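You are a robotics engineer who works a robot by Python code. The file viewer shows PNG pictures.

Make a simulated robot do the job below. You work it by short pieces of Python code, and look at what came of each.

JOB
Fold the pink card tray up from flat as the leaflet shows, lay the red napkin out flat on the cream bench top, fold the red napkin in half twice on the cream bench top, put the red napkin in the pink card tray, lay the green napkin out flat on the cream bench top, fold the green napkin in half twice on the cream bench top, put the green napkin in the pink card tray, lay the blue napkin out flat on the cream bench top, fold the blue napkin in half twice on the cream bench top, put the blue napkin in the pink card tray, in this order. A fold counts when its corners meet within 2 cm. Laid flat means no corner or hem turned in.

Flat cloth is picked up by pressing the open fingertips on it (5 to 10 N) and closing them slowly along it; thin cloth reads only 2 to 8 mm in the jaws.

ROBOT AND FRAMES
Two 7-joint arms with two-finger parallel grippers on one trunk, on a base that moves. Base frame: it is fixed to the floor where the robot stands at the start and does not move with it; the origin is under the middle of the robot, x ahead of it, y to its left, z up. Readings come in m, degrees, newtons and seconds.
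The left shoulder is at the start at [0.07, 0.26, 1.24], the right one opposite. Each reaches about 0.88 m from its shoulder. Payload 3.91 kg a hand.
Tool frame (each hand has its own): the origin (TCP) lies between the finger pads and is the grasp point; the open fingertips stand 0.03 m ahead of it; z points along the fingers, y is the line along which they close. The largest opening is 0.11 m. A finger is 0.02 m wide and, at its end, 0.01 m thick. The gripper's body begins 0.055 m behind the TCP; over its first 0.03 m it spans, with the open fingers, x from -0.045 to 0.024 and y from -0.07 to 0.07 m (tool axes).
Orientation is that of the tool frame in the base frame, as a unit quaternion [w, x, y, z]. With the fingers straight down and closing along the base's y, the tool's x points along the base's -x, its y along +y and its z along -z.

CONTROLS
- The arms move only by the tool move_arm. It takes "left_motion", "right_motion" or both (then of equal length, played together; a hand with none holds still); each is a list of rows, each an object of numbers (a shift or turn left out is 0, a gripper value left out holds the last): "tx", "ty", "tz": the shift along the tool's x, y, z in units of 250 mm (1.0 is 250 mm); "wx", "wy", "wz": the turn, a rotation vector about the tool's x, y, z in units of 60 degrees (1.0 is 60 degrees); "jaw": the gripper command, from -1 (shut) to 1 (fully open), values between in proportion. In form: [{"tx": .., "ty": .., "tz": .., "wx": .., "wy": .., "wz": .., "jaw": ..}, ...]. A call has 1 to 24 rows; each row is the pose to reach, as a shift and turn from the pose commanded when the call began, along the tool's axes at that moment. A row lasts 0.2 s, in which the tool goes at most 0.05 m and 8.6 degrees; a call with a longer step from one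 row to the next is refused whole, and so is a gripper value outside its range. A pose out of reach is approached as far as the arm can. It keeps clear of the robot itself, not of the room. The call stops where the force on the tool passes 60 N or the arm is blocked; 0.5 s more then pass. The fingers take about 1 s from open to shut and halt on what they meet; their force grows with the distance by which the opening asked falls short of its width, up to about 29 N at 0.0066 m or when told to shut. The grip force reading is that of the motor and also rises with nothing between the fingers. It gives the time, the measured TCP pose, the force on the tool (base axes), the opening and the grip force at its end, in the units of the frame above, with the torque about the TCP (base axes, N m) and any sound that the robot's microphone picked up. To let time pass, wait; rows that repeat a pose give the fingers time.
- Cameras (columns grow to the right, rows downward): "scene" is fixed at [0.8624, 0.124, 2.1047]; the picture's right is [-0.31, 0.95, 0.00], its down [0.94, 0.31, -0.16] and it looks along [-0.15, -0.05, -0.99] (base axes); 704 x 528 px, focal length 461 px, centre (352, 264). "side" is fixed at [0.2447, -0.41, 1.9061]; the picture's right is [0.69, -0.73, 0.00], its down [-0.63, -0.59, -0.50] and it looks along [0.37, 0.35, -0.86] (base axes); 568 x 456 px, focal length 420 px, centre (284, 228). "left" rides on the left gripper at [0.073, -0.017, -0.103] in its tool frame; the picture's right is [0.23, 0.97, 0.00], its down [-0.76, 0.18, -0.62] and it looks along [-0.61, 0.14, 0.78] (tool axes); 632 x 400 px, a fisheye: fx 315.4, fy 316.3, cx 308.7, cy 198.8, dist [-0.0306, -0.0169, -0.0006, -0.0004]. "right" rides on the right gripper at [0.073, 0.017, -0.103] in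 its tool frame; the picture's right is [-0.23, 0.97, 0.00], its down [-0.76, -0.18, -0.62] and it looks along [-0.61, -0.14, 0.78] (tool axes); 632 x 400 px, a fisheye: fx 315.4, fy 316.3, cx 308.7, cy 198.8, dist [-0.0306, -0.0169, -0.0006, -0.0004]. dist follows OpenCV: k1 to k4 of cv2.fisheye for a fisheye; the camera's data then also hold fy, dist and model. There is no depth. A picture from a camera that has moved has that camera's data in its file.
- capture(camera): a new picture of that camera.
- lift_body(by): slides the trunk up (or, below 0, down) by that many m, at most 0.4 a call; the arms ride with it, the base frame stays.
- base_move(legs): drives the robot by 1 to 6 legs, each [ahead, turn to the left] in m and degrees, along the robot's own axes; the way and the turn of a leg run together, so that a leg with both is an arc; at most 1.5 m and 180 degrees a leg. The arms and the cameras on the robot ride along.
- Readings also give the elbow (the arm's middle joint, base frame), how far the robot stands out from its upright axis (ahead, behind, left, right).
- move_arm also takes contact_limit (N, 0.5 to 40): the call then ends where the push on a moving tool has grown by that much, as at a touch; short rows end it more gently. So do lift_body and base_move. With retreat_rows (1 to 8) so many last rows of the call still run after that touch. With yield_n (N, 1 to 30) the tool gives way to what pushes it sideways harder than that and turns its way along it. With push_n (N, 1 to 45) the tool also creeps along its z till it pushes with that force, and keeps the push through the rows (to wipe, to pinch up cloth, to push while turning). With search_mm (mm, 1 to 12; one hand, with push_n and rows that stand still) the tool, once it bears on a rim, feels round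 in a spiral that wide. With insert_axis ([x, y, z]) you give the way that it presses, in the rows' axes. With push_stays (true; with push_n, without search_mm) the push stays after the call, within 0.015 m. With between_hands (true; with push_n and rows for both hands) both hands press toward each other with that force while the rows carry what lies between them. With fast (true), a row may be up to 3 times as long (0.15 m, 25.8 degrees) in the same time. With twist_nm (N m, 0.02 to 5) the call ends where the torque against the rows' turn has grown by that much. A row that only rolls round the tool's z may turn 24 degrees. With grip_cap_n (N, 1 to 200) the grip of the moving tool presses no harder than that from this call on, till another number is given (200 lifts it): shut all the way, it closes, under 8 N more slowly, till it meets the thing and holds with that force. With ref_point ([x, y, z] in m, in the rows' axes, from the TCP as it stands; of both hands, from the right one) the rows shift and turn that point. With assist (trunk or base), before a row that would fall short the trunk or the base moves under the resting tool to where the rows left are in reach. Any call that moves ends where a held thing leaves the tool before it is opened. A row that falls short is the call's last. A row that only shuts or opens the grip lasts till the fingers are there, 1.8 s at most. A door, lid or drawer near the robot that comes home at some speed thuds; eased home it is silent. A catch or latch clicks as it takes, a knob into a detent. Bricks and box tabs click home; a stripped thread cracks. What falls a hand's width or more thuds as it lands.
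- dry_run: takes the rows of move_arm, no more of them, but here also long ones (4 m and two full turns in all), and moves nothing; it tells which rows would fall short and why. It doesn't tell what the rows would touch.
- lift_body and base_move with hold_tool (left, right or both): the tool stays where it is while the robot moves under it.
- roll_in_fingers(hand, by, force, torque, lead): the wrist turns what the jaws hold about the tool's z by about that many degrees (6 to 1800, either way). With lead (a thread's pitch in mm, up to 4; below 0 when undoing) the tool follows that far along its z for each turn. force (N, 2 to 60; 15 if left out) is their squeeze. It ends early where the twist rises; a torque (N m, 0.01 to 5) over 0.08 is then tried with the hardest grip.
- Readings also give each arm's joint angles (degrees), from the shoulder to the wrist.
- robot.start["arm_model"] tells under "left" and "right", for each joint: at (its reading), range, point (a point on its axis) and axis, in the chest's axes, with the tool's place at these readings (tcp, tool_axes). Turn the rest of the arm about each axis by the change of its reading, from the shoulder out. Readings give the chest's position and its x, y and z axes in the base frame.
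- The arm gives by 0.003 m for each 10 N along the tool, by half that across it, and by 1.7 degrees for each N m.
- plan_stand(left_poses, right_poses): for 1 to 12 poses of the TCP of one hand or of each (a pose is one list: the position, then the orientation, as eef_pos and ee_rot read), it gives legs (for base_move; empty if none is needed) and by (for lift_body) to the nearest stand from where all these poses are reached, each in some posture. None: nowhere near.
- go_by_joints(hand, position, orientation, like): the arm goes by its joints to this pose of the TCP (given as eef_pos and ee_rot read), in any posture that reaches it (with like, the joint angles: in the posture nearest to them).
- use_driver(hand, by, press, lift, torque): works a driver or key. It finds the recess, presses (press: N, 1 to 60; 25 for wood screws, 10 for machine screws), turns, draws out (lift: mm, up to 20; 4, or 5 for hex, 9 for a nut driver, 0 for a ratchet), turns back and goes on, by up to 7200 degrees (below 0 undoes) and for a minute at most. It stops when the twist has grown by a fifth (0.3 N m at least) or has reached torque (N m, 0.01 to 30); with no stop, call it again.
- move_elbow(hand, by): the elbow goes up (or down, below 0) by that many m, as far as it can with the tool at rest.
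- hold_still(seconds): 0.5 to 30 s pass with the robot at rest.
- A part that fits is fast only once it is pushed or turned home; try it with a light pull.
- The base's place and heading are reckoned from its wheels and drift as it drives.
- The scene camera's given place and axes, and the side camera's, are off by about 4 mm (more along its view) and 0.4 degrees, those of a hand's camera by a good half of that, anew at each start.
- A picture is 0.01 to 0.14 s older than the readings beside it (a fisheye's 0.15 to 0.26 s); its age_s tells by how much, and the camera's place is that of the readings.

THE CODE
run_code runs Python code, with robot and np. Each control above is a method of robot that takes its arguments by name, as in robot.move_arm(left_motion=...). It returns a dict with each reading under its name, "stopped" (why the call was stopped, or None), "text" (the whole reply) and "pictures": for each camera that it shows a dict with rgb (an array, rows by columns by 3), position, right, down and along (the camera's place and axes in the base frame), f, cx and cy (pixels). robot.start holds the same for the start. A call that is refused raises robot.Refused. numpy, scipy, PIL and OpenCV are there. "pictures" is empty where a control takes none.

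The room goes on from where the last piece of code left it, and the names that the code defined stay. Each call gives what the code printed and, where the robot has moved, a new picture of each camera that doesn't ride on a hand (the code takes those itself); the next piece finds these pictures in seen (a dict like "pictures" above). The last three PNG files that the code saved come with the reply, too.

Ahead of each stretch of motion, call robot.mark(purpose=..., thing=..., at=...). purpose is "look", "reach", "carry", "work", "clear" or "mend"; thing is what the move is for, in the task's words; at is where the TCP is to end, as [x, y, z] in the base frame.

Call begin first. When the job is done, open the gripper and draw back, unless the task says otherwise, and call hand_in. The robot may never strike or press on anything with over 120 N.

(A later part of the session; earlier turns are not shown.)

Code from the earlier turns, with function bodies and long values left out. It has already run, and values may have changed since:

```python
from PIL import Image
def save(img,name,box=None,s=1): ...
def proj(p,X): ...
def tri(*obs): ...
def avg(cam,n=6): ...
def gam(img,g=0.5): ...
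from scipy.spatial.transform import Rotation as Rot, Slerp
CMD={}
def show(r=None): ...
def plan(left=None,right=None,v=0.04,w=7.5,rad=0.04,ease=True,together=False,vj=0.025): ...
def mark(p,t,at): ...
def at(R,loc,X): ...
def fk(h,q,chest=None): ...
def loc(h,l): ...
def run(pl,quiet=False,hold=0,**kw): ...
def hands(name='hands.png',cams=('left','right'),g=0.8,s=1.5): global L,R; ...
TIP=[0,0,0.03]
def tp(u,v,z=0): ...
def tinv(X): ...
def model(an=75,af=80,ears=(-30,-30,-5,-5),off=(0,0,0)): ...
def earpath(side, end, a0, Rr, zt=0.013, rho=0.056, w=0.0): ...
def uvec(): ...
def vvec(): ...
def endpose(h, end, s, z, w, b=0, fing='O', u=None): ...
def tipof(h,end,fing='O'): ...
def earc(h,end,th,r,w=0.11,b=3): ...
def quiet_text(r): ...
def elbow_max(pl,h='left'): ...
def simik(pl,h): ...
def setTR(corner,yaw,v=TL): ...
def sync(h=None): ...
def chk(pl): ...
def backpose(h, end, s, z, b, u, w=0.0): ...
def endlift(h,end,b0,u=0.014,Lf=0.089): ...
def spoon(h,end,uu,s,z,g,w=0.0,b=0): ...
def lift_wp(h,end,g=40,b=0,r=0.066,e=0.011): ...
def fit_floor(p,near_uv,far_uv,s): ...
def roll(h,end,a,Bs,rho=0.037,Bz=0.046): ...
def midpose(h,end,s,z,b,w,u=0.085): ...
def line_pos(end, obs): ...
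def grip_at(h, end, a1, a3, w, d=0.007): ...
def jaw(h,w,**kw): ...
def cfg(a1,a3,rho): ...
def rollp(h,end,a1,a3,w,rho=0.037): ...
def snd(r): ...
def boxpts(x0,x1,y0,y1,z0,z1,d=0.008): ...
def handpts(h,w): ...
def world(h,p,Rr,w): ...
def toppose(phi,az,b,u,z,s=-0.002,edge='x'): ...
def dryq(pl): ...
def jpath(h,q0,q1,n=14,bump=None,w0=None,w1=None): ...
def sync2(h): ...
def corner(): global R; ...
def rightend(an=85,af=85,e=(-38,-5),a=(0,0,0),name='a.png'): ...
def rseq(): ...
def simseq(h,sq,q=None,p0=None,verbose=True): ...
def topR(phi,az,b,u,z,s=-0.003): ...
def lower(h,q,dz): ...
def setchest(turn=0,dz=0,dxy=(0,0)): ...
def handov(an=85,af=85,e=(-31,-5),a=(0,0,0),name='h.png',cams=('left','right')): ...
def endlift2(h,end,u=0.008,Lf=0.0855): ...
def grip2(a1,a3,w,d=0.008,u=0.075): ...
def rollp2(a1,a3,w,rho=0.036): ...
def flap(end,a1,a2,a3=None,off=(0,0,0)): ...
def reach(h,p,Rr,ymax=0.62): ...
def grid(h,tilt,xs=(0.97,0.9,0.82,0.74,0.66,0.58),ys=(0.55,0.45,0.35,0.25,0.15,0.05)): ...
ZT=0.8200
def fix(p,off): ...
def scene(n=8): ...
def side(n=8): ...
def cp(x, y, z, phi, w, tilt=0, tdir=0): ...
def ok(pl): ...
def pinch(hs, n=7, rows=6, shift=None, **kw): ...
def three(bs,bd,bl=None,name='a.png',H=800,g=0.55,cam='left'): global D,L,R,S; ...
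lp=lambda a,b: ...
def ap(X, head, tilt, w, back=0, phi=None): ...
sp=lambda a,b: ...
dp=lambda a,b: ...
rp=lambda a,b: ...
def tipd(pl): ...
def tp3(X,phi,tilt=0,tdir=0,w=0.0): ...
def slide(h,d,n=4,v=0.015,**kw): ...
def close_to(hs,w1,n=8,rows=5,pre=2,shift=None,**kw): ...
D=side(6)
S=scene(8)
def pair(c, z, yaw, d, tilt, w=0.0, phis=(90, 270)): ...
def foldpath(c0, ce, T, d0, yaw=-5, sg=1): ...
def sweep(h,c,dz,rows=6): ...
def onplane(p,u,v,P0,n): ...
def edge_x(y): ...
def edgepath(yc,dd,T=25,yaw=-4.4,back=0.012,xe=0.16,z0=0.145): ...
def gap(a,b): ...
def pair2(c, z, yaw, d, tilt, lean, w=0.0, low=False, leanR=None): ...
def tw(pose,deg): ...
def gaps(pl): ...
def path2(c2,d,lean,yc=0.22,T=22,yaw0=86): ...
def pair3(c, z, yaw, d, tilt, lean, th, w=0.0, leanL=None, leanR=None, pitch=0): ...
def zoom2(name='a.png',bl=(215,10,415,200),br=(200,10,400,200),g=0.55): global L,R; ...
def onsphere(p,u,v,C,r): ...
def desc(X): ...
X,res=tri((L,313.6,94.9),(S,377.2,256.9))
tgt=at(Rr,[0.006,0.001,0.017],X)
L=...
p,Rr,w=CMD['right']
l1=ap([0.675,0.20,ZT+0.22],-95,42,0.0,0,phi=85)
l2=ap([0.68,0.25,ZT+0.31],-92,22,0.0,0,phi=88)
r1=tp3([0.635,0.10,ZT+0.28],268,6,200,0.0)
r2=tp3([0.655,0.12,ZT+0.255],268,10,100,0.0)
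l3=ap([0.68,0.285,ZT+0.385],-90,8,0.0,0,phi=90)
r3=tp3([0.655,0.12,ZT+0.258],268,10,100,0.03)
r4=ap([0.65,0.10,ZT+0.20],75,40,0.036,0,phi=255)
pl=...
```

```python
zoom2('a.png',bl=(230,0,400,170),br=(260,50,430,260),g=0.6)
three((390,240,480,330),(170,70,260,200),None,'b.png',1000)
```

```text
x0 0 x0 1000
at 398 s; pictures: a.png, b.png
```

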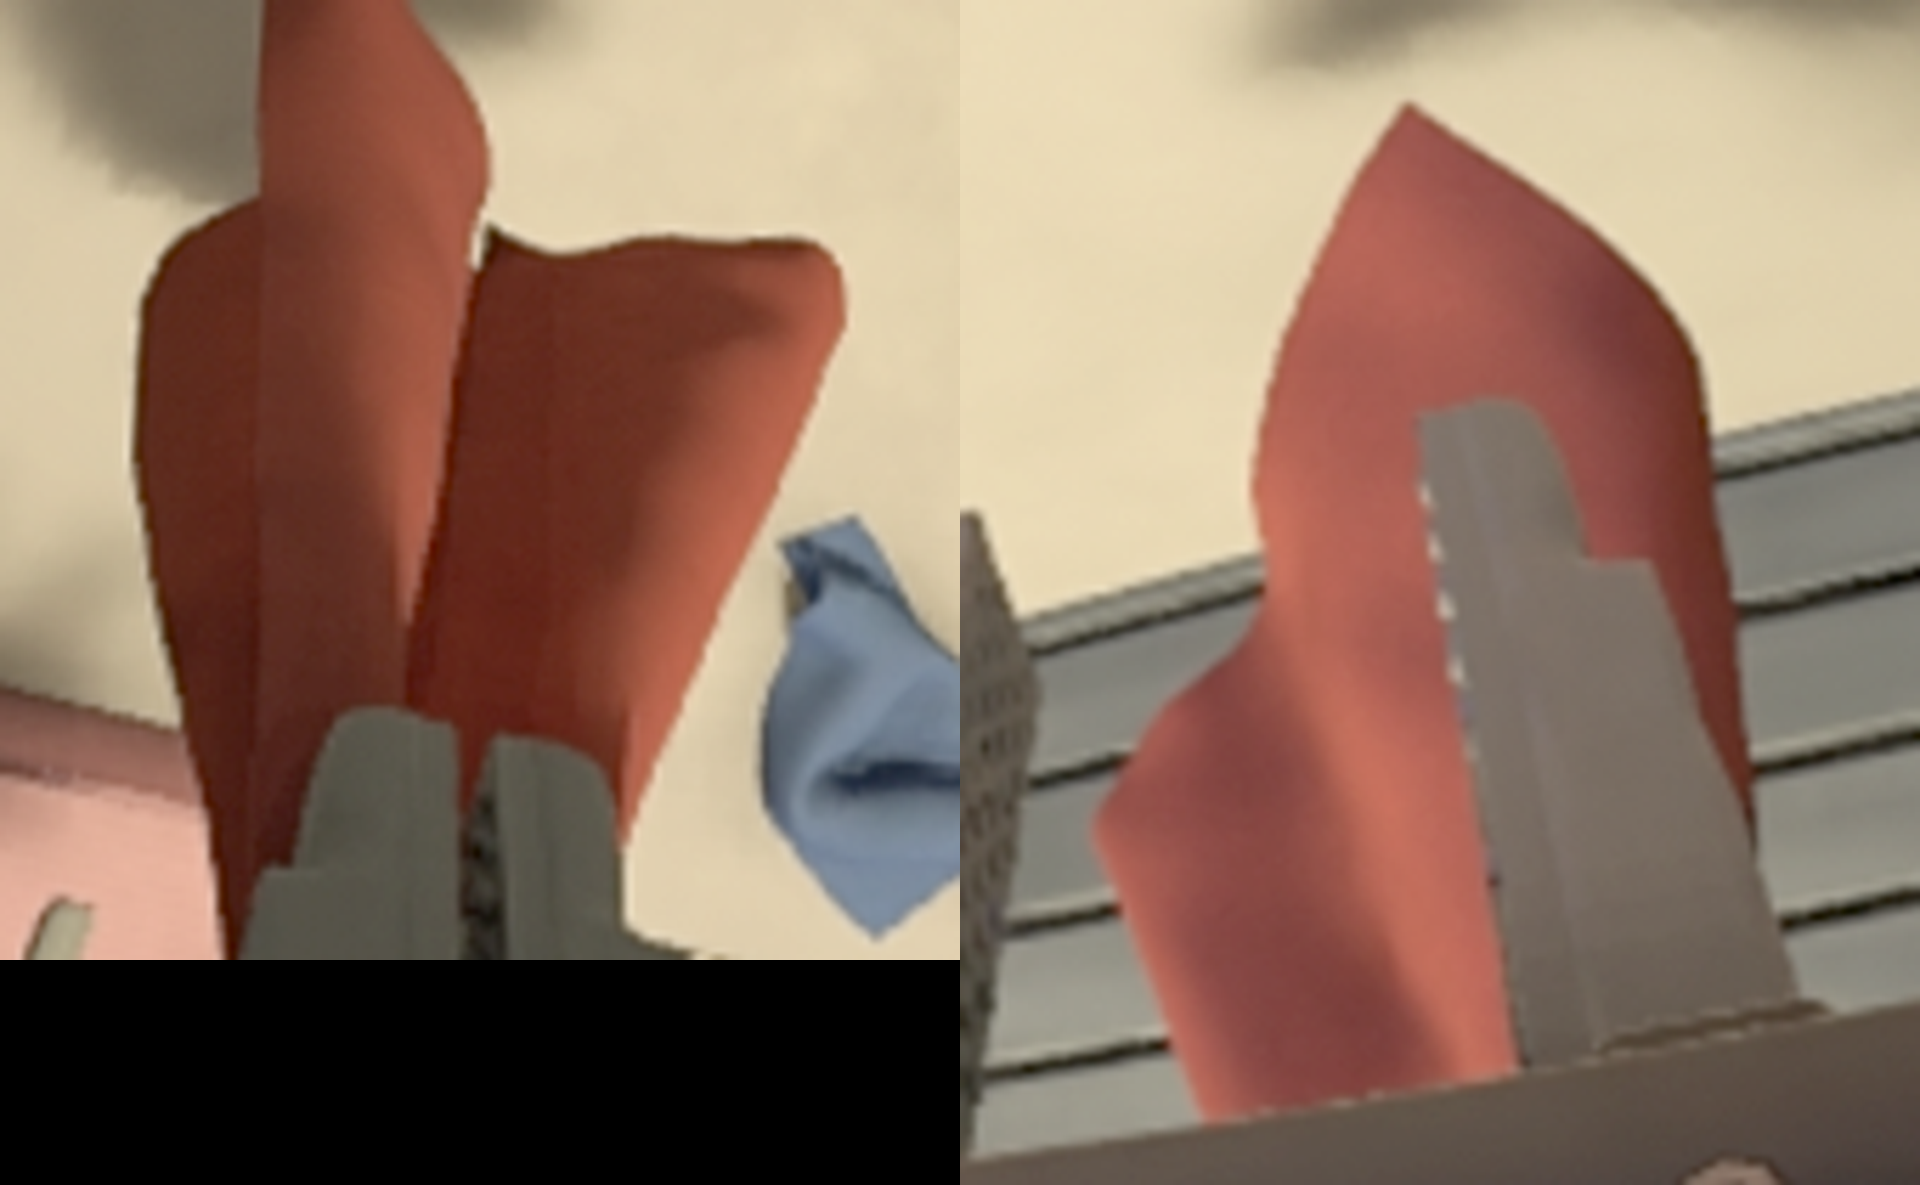

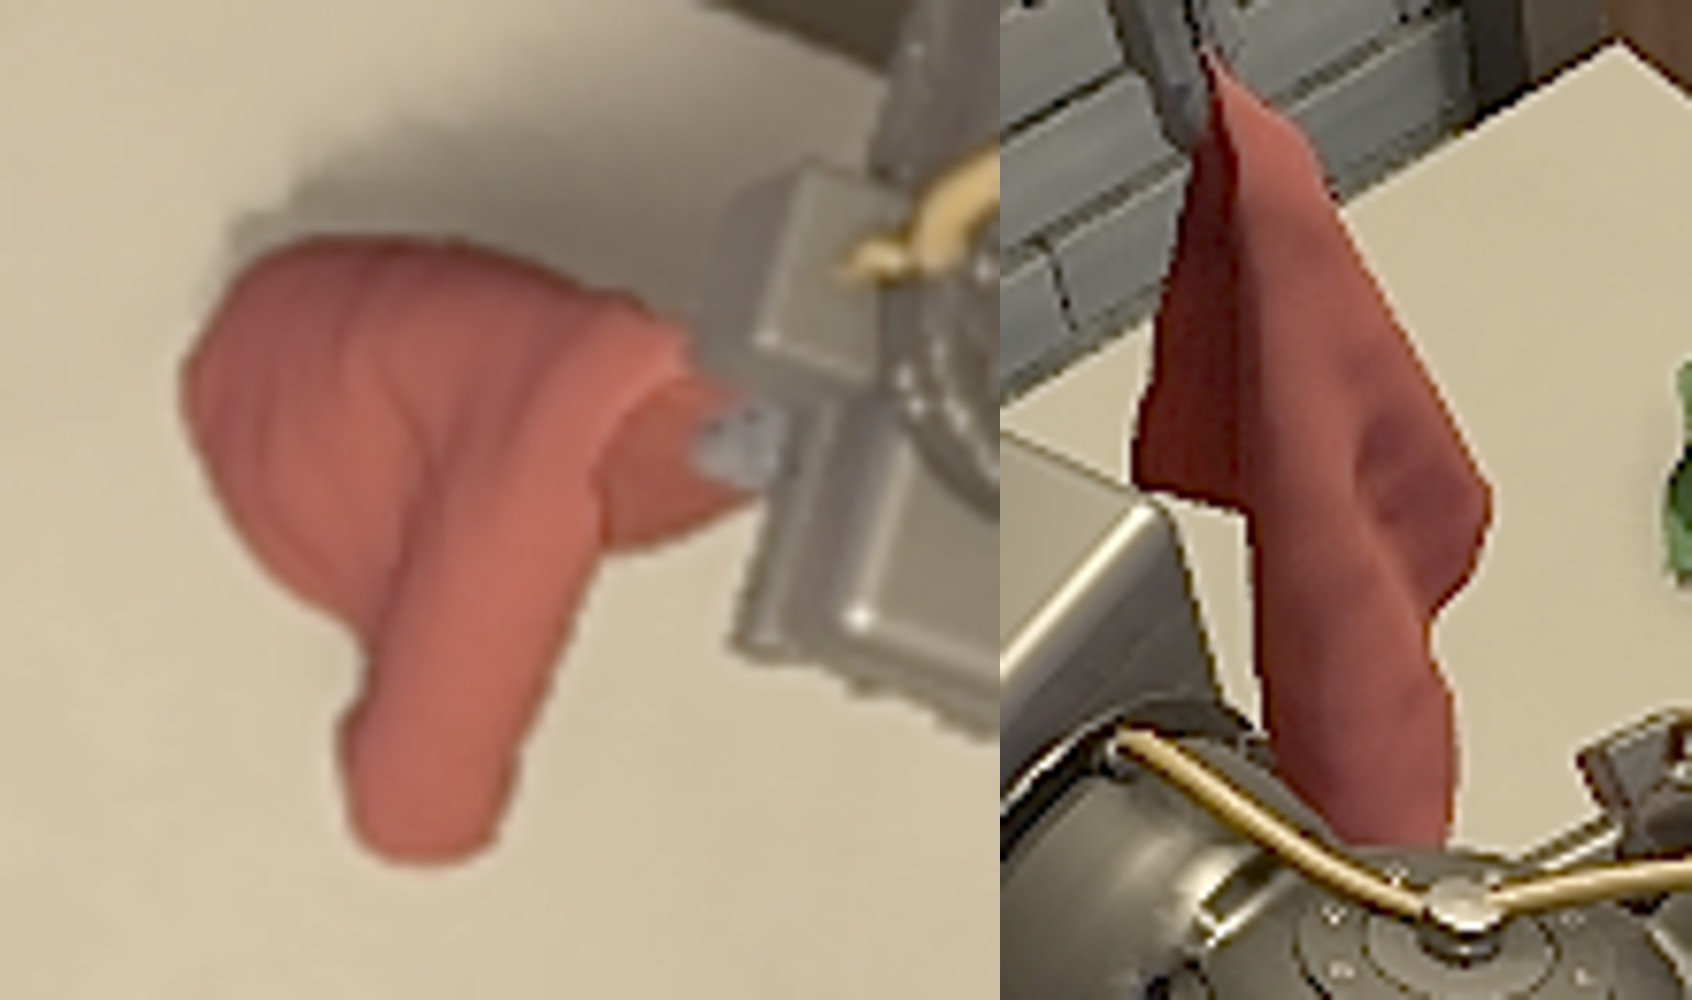

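```python
tl=loc('left',TIP);print(onsphere(L,316.8,40.4,tl,0.238)[0][1]-[0,0,ZT],tl)
sync()
l=tp3([0.68,0.285,ZT+0.39],-35,0,0,0.0)
m=tp3([0.68,0.285,ZT+0.388],28,0,0,0.0)
r=ap([0.655,0.13,ZT+0.185],78,58,0.036,0,phi=258)
pl=plan(left=[m,l],right=[r],v=0.03,w=8.3)
print(gaps(pl),simik(pl,'left')[0].max(),len(pl['left']))
if ok(pl):
    mark('mend','red napkin',pl['left'][-1][0])
    run(pl)
```

```text
[0.6861 0.2639 0.1464] [0.6795 0.2847 1.2034]
0.214 0.55 17
t 402.3 stopped None {}
left [0.6805 0.2844 1.2417] z [-0.006 -0.    -1.   ] phi -34.6 F [-0.5, -0.3, -0.9] w 0.0018 g 12.3 
    q [125.7, 12.0, -109.4, 117.8, -63.3, 25.8, -32.3] el [0.5845, 0.4971, 1.5808]
right [0.6492 0.1044 1.0211] z [ 0.176  0.828 -0.532] phi -101.9 F [0.3, 0.9, 0.2] w 0.0359 g 0.1 
    q [38.4, 51.0, -84.0, 134.3, -10.0, -32.9, 51.4] el [0.6369, -0.3592, 1.1654]
at 402 s; pictures: scene, side
```

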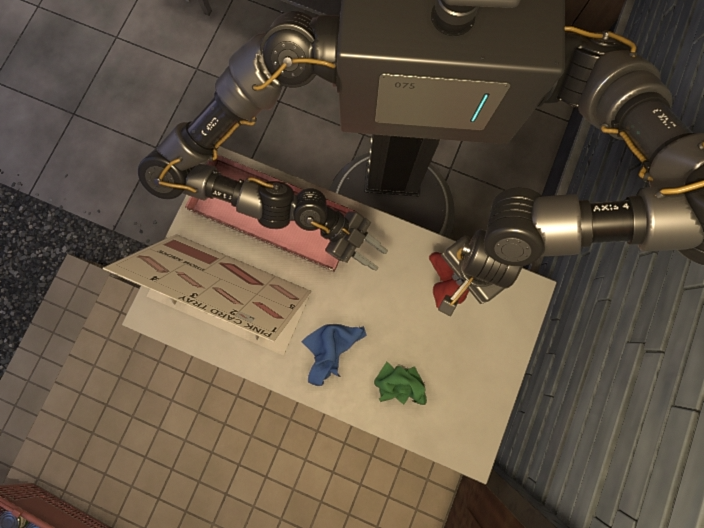

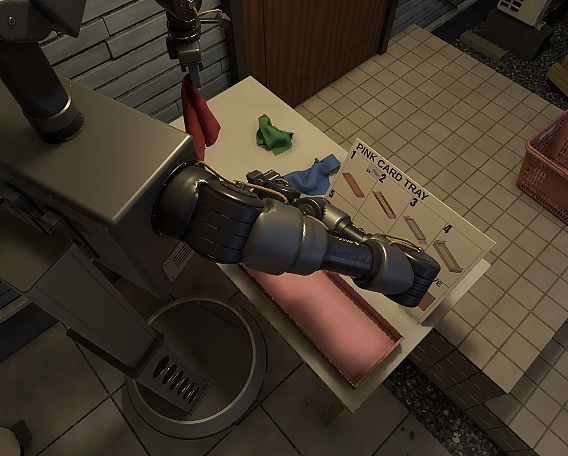

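```python
zoom2('a.png',bl=(200,0,440,220),br=(200,20,440,280),g=0.6)
three((390,240,490,340),(160,60,270,200),None,'b.png',1000)
```

```text
x0 0 x0 1000
at 404 s; pictures: a.png, b.png
```

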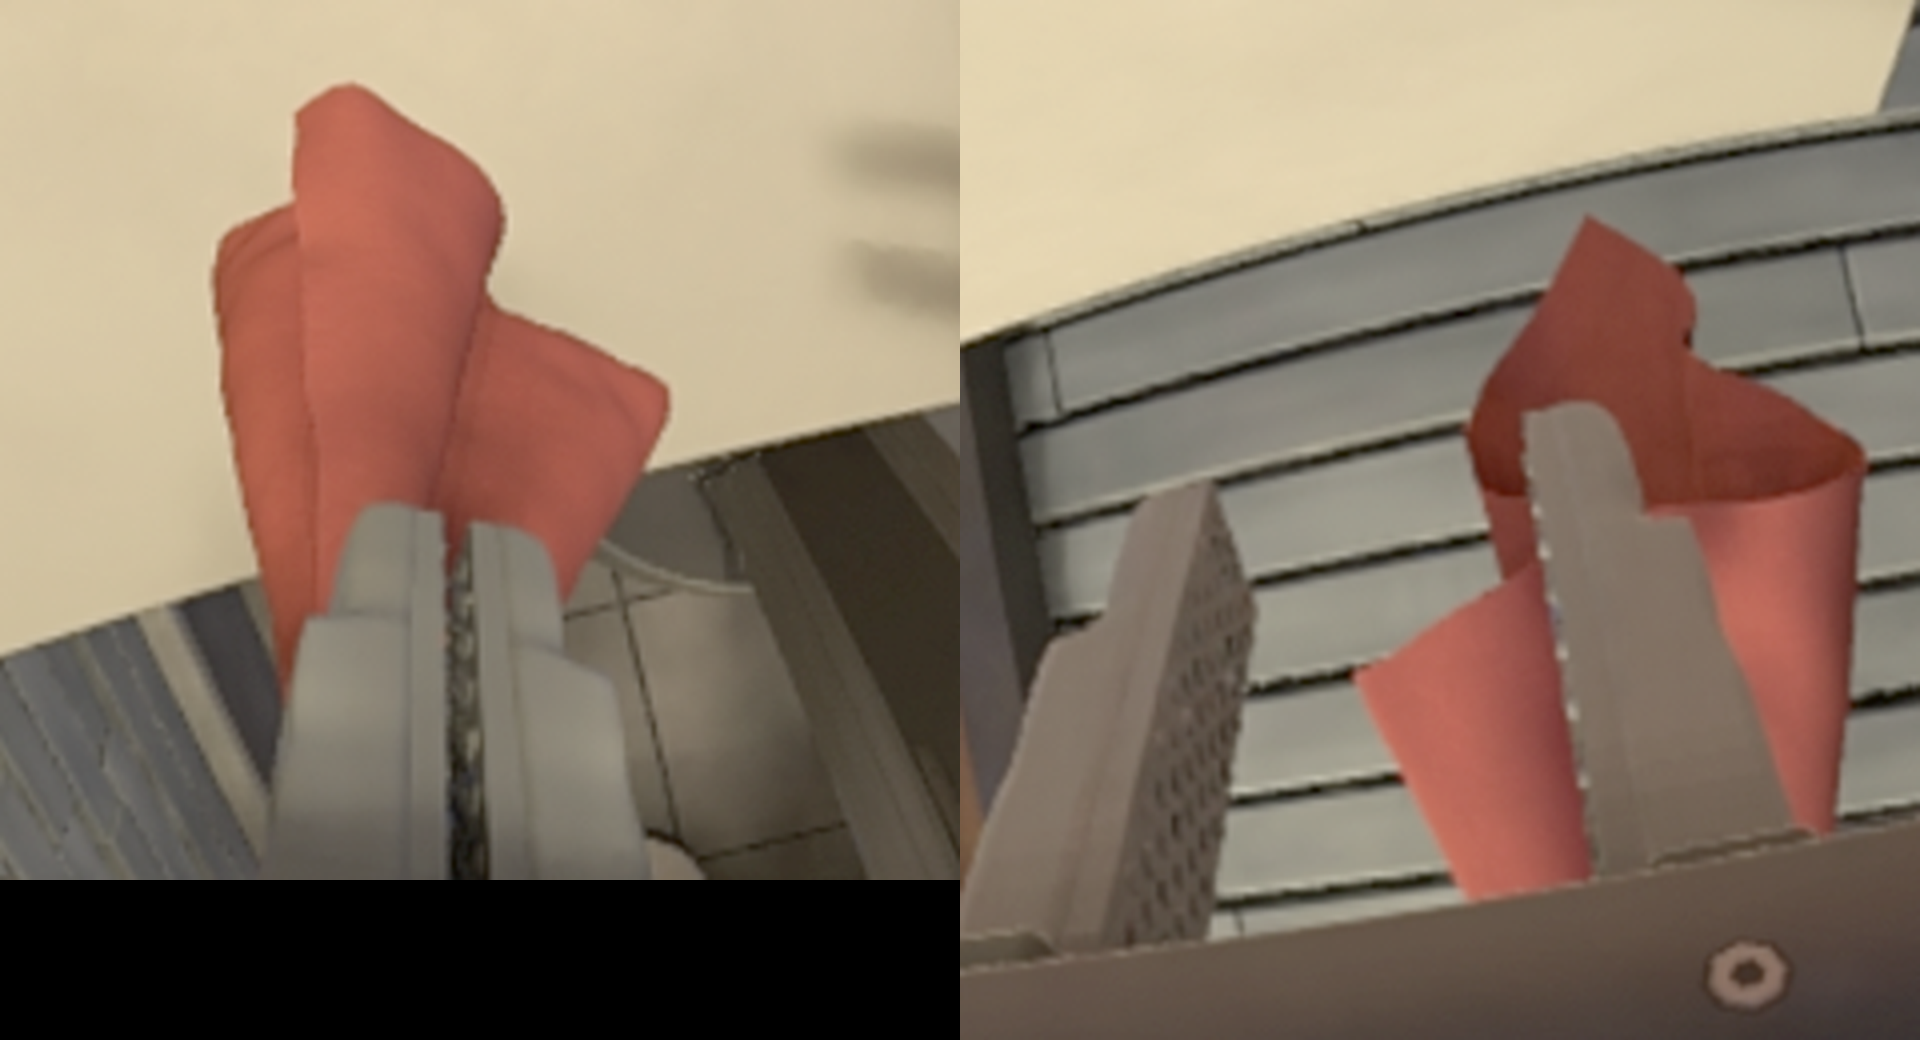

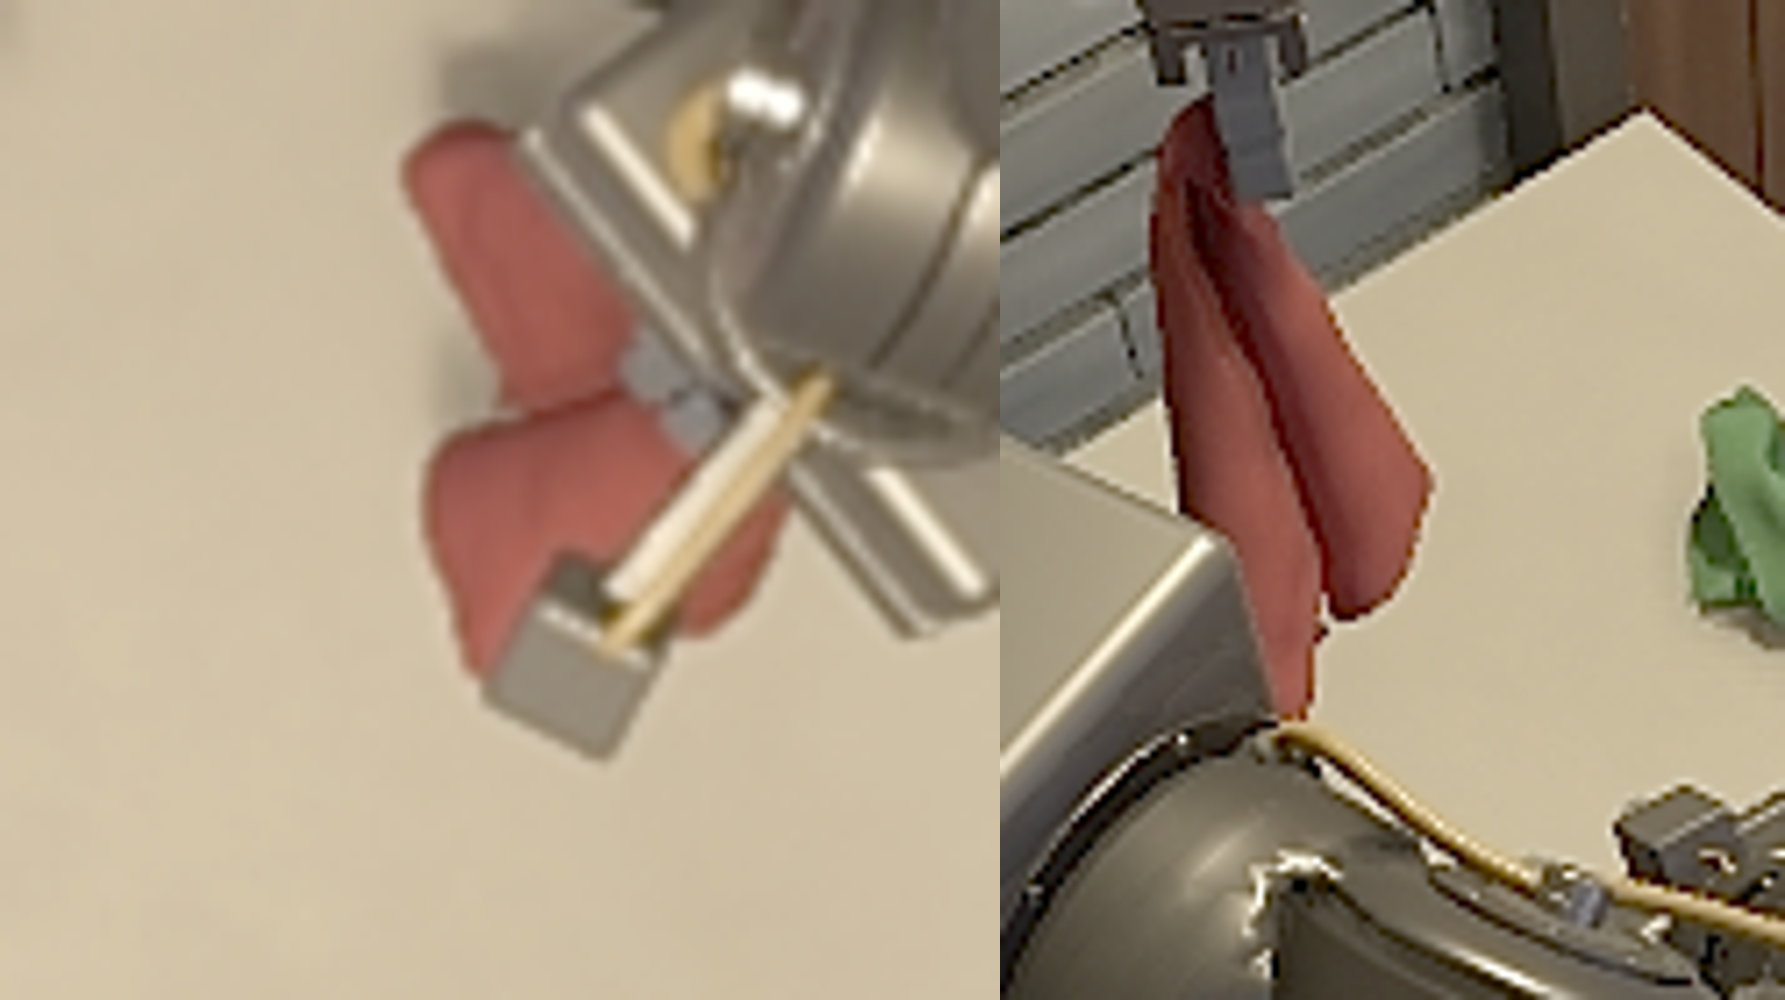

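```python
mark('look','red napkin',CMD['right'][0])
jaw('right',0.085)
R=avg('right',6);save(gam(R['rgb'],0.55),'a.png',(280,50,450,260),6)
print(R['position'])
X=np.array([0.659,0.29,0.973]);print(proj(R,X),proj(D,X),proj(L,X))
```

```text
[ 0.6062 -0.0151  1.0144]
[350.9601 116.4506] [205.6465 154.7712] [310.3011  66.8957]
at 405 s; pictures: scene, side, a.png
```

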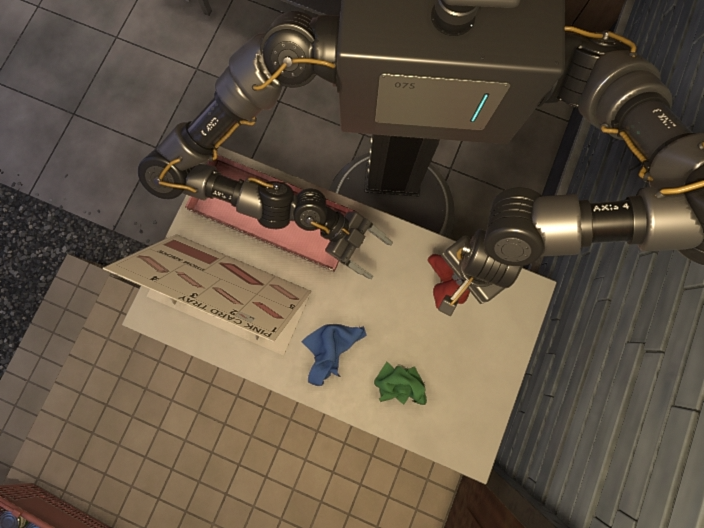

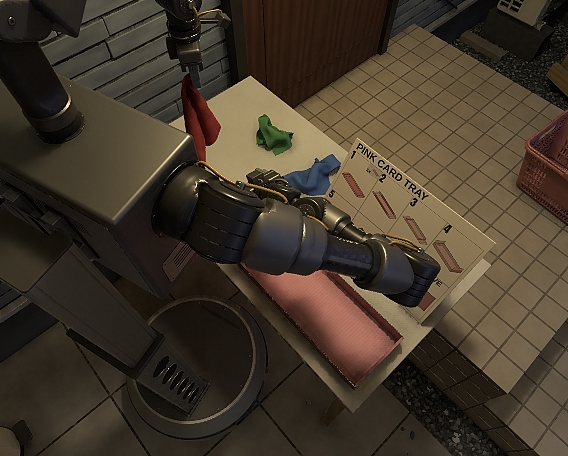

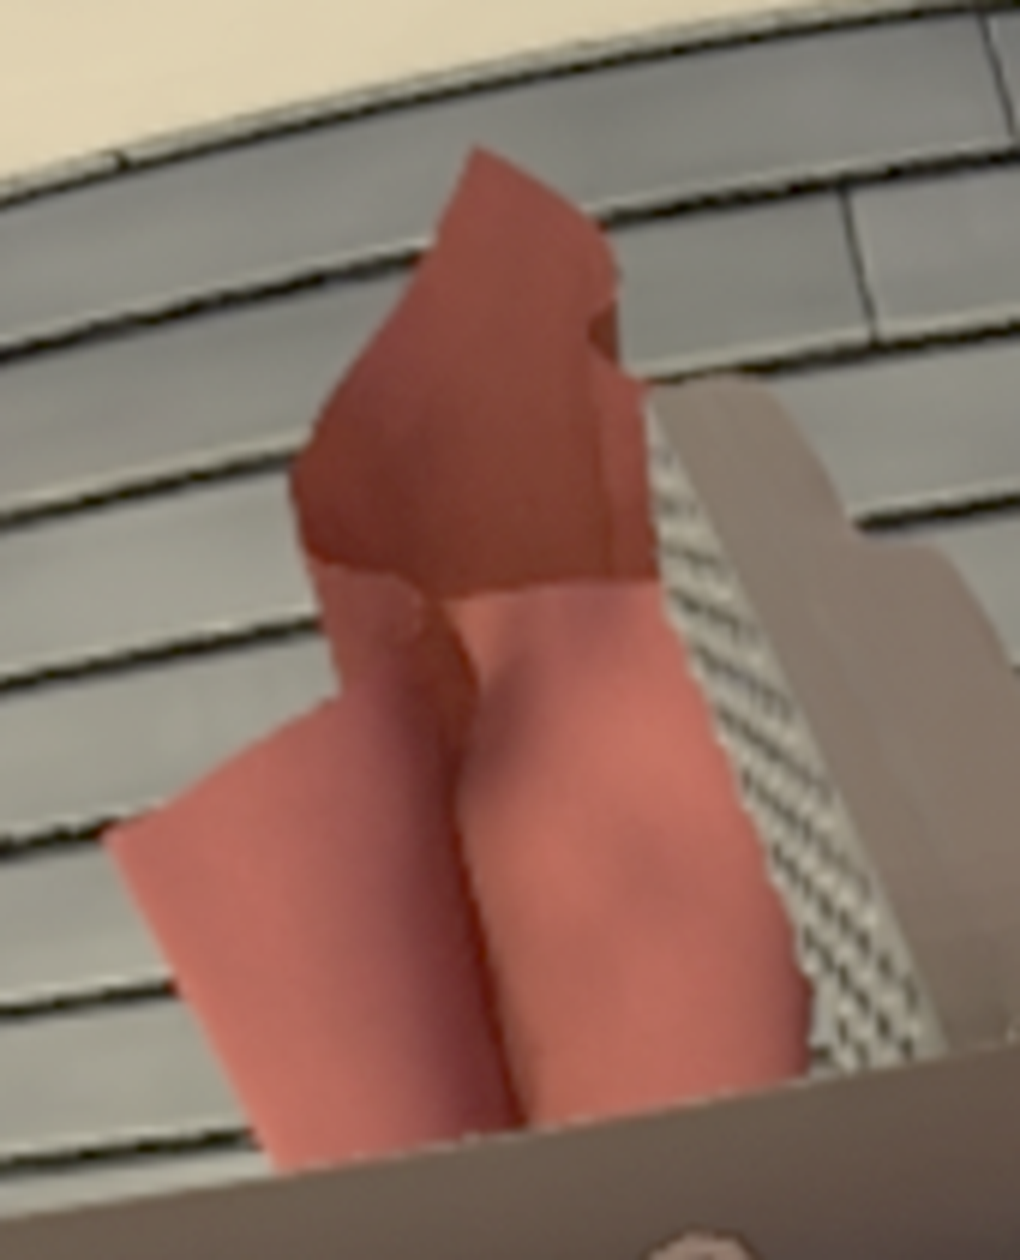

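```python
tl=loc('left',TIP);print(tl)
for obs in [((R,297.2,189.2),(D,220.6,127.2)),((R,297.2,189.2),(L,274,28.8)),((R,297.2,189.2),(L,287.5,20.8)),((R,297.2,189.2),(S,438,308))]:
    X,res=tri(*obs);print(X.round(3),res,np.linalg.norm(X-tl).round(3),proj(L,X).round(0),proj(S,X).round(0),proj(D,X).round(0))
print('hem',tri((R,337.5,165.3),(D,207,146)),tri((R,337.5,165.3),(L,326,53)))
print('flap1',tri((R,353.8,150),(D,205.9,148.2)))
```

```text
[0.6805 0.2845 1.2115]
[0.727 0.288 1.034] [0.0012, 0.0012] 0.183 [286.  21.] [438. 309.] [221. 127.]
[0.729 0.3   1.036] [0.0042, 0.0042] 0.183 [274.  25.] [442. 311.] [218. 124.]
[0.727 0.287 1.034] [0.0004, 0.0004] 0.183 [287.  20.] [437. 308.] [221. 127.]
[0.727 0.288 1.035] [0.0014, 0.0014] 0.183 [286.  21.] [438. 308.] [221. 127.]
hem (array([0.6714, 0.2785, 1.0157]), [0.0077, 0.0077]) (array([0.6772, 0.2656, 1.0173]), [0.0013, 0.0013])
flap1 (array([0.6609, 0.2825, 1.006 ]), [0.0005, 0.0005])
at 405 s; pictures: none, as the robot has not moved
```

```python
sync()
off=np.array([0.727,0.288,1.034])-tl
for tipL,hd in (((0.72,0.30,0.375),60),((0.70,0.30,0.375),68),((0.74,0.29,0.375),60)):
    T=np.array(tipL)+[0,0,ZT];Xc=T+Rot.from_euler('z',200,degrees=True).apply(off)
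    pl=plan(left=[tp3(0.67*tl+0.33*T,32),tp3(0.33*tl+0.67*T,98),tp3(T,165)],right=[ap(Xc,hd,72,0.036,0.07,phi=hd+180),ap(Xc,hd,72,0.036,-0.015,phi=hd+180)],w=8.3)
    print(Xc.round(3),gaps(pl),dryq(pl)[:200],simik(pl,'left')[0].max(),simik(pl,'left')[1],simik(pl,'right')[1])
```

```text
[0.678 0.281 1.017] 0.138 left hand would fall short: row 21, 22, 23, 24 (row 21: joint 3, 7 at its end (1 is at the shoulder); short by 0.001 m and 34.0 degrees; another posture of the arm reaches the last pose; with assist t 0.51 [ 115.   14. -101.  108.  -77.   21.  156.] [ 19.  18. -74. 117.  21. -41.  17.]
[0.658 0.281 1.017] 0.136 left hand would fall short: row 21, 22, 23, 24 (row 21: joint 3, 7 at its end (1 is at the shoulder); short by 0.001 m and 33.0 degrees; another posture of the arm reaches the last pose; with assist t 0.52 [ 116.   15. -101.  114.  -76.   21.  161.] [ 24.  22. -78. 118.  13. -38.  26.]
[0.698 0.271 1.017] 0.138 left hand would fall short: row 21, 22, 23, 24 (row 21: joint 3, 7 at its end (1 is at the shoulder); short by 0.001 m and 34.0 degrees; another posture of the arm reaches the last pose; with assist t 0.5 [ 114.   11. -101.  102.  -79.   21.  153.] [ 22.  21. -75. 117.  19. -40.  23.]
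at 405 s; pictures: scene, side
```

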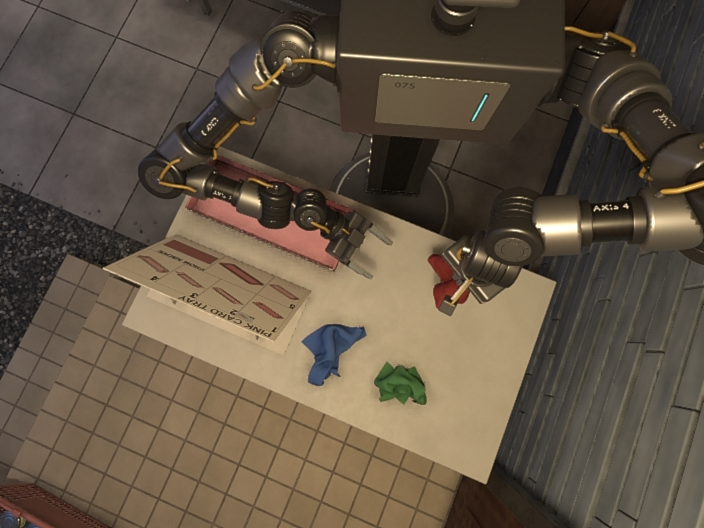

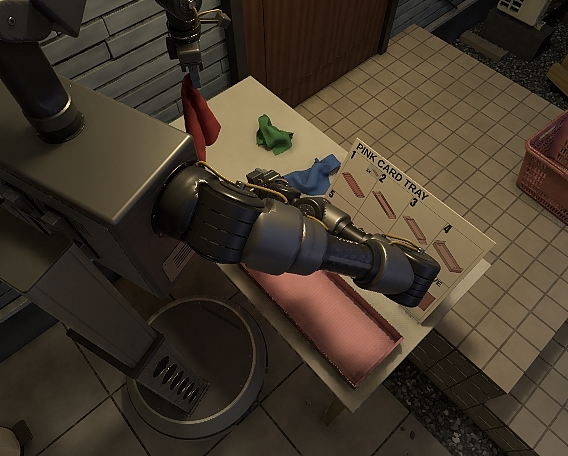

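```python
T=np.array([0.72,0.30,ZT+0.378]);Xc=T+Rot.from_euler('z',200,degrees=True).apply(off);hd=62
pre=ap(Xc+[0,0,0.005],hd,70,0.036,0.07,phi=hd+180)
full=plan(left=[tp3(0.67*tl+0.33*T,32),tp3(0.33*tl+0.67*T,98),tp3(T,165)],right=[pre],w=8.3)
q=simik(full,'right')[1];print(q,np.round(fk('right',q)[2],3))
N=len(full['left']);h1={h:full[h][:N//2] for h in full};h2={h:full[h][N//2:] for h in full}
if ok(h1):
    mark('mend','red napkin',pre[0])
    run(h1,quiet=True)
    if ok(h2): run(h2)
```

```text
[ 15.  28. -74. 134.  22. -48.  13.] [[ 0.396 -0.061  1.372]
 [ 0.413 -0.131  1.372]
 [ 0.451 -0.177  1.275]
 [ 0.544 -0.255  1.038]
 [ 0.531 -0.027  1.088]
 [ 0.55   0.04   1.122]
 [ 0.574  0.085  1.103]]
t 411.6 stopped None {}
left [0.7176 0.2998 1.2279] z [ 0.004 -0.001 -1.   ] phi 164.6 F [-0.9, -0.5, 0.0] w 0.0018 g 11.5 
    q [119.6, 12.8, -107.3, 109.4, -70.3, 23.5, 157.5] el [0.6009, 0.5051, 1.5478]
right [0.6343 0.1985 1.0598] z [ 0.444  0.829 -0.341] phi -117.6 F [-0.9, 0.3, -0.7] w 0.0361 g 0.0 
    q [14.5, 27.6, -73.2, 134.5, 22.2, -48.6, 12.9] el [0.5422, -0.2525, 1.0351]
at 412 s; pictures: scene, side
```

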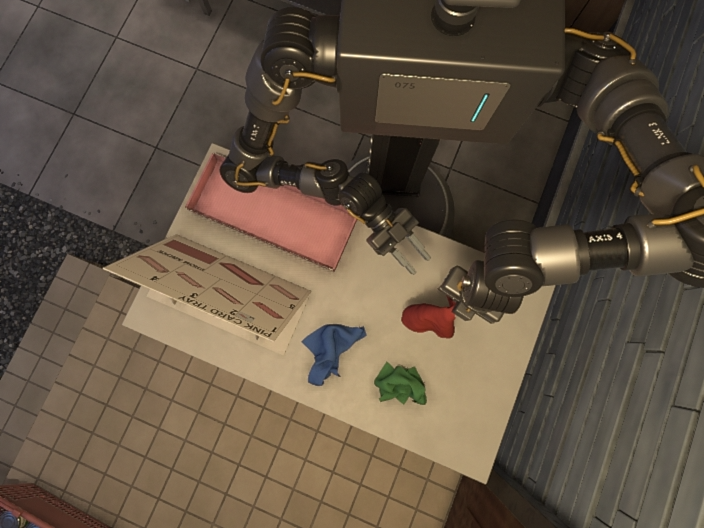

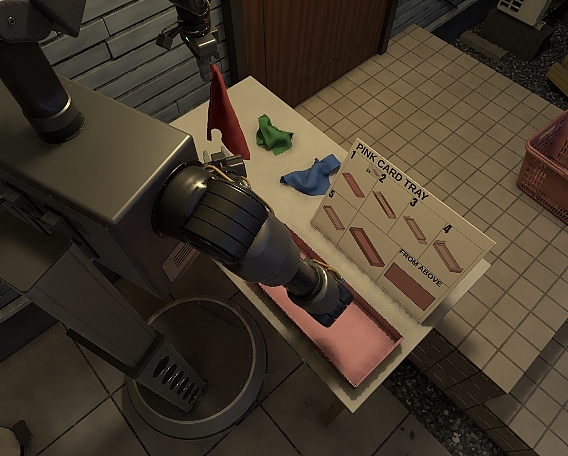

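```python
import time
S=scene(3)
zoom2('a.png',bl=(200,0,440,220),br=(200,40,440,300),g=0.6)
three((390,240,490,340),(160,60,270,200),None,'b.png',1000)
print(proj(R,Xc),proj(L,Xc),proj(S,Xc),proj(D,Xc))
```

```text
x0 0 x0 1000 [305.8218  91.1881] [287.8992  23.1774] [439.4072 287.9264] [210.1217 141.558 ]
at 415 s; pictures: a.png, b.png
```

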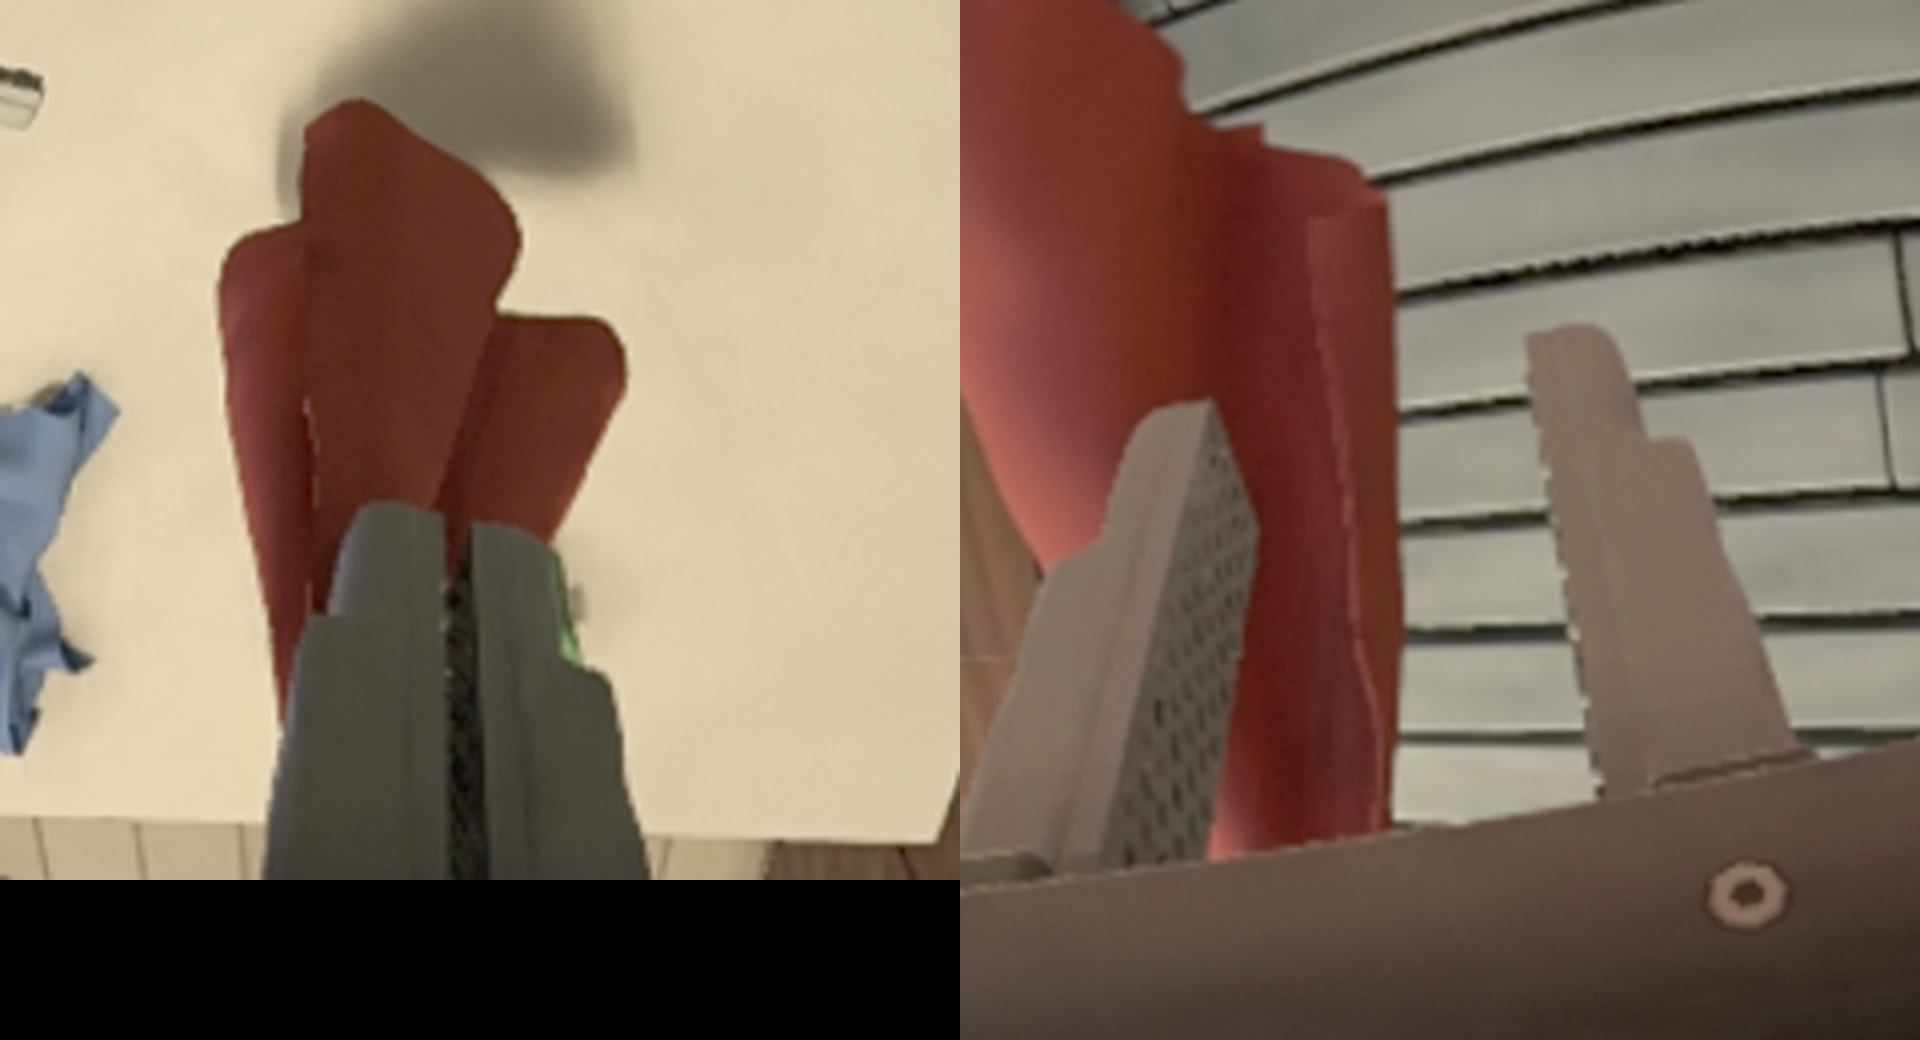

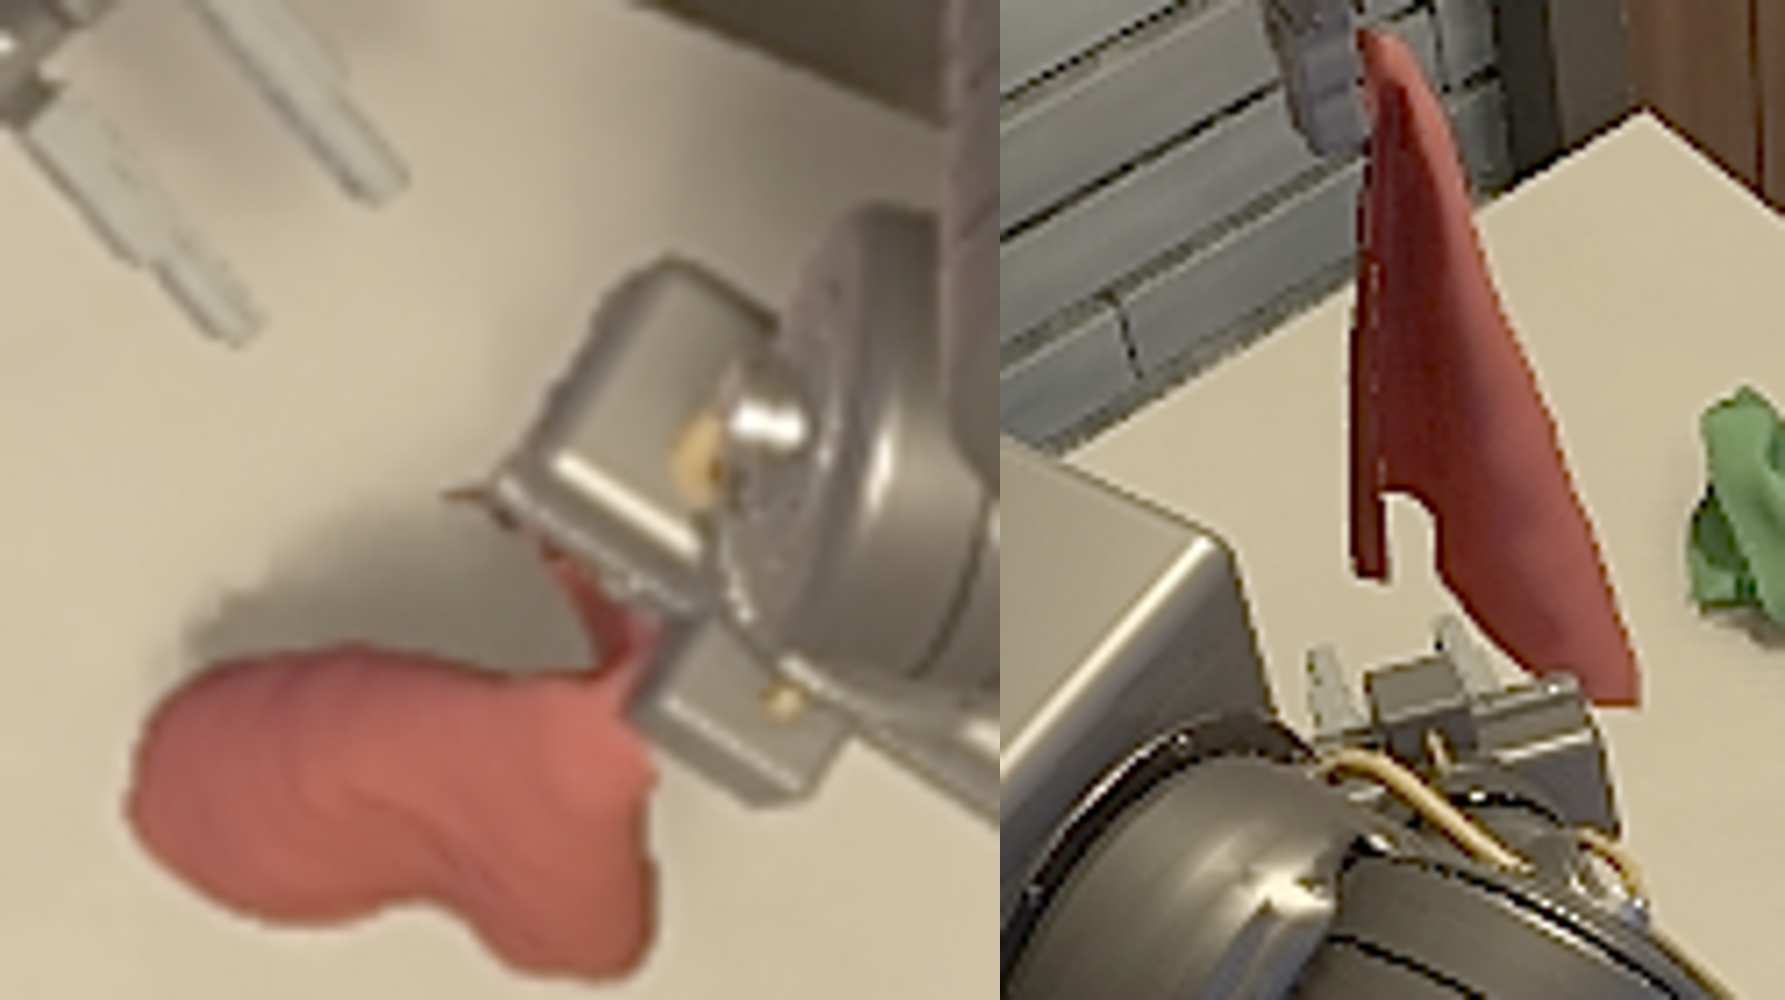

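```python
Xa,ra=tri((R,286.8,95),(D,214.3,141.2),(S,434.5,289.5),(L,276,32));Xb,rb=tri((R,306.5,90),(D,210,141),(L,289,24.5));print(Xa,ra,Xb,rb)
sync();hd=70
p,Rr,w=ap(Xa,hd,70,0.034,0,phi=hd+180)
print(Rr.inv().apply(Xb-Xa))
tgt=at(Rr,[0.005,0,0.009],0.65*Xa+0.35*Xb);zt=Rr.apply([0,0,1])
pl=plan(right=[(tgt-0.04*zt,Rr,0.034),(tgt,Rr,0.034)],v=0.018,rad=0.015)
if ok(pl):
    mark('mend','red napkin',tgt)
    run(pl,quiet=True);R0=avg('right',2)
    jaw('right',0);show()
    R=avg('right',2)
    Image.fromarray(np.hstack([gam(R0['rgb'],0.6)[60:260,200:440],gam(R['rgb'],0.6)[60:260,200:440]])).resize((1920,800),Image.LANCZOS).save('a.png')
    three((390,240,490,340),(160,60,270,200),None,'b.png',800)
```

```text
[0.6854 0.2703 1.0217] [0.0014, 0.0017, 0.0006, 0.0014] [0.6786 0.2824 1.0201] [0.0008, 0.0004, 0.0007]
[-0.0016  0.0106  0.009 ]
t 417.9 stopped None {}
left [0.7191 0.3008 1.2275] z [ 0.004 -0.001 -1.   ] phi 164.6 F [-0.5, 0.0, 0.6] w 0.0018 g 11.4 
    q [119.6, 12.7, -107.3, 109.3, -70.3, 23.6, 157.4] el [0.6009, 0.5051, 1.5478]
right [0.6792 0.2673 1.028 ] z [ 0.32   0.883 -0.343] phi -110.1 F [-0.5, -0.3, 0.3] w 0.0019 g 29.0 
    q [31.1, 24.2, -77.6, 117.4, 4.0, -38.3, 37.3] el [0.6276, -0.2094, 1.0656]
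x0 0 x0 800
at 418 s; pictures: scene, side, a.png, b.png
```

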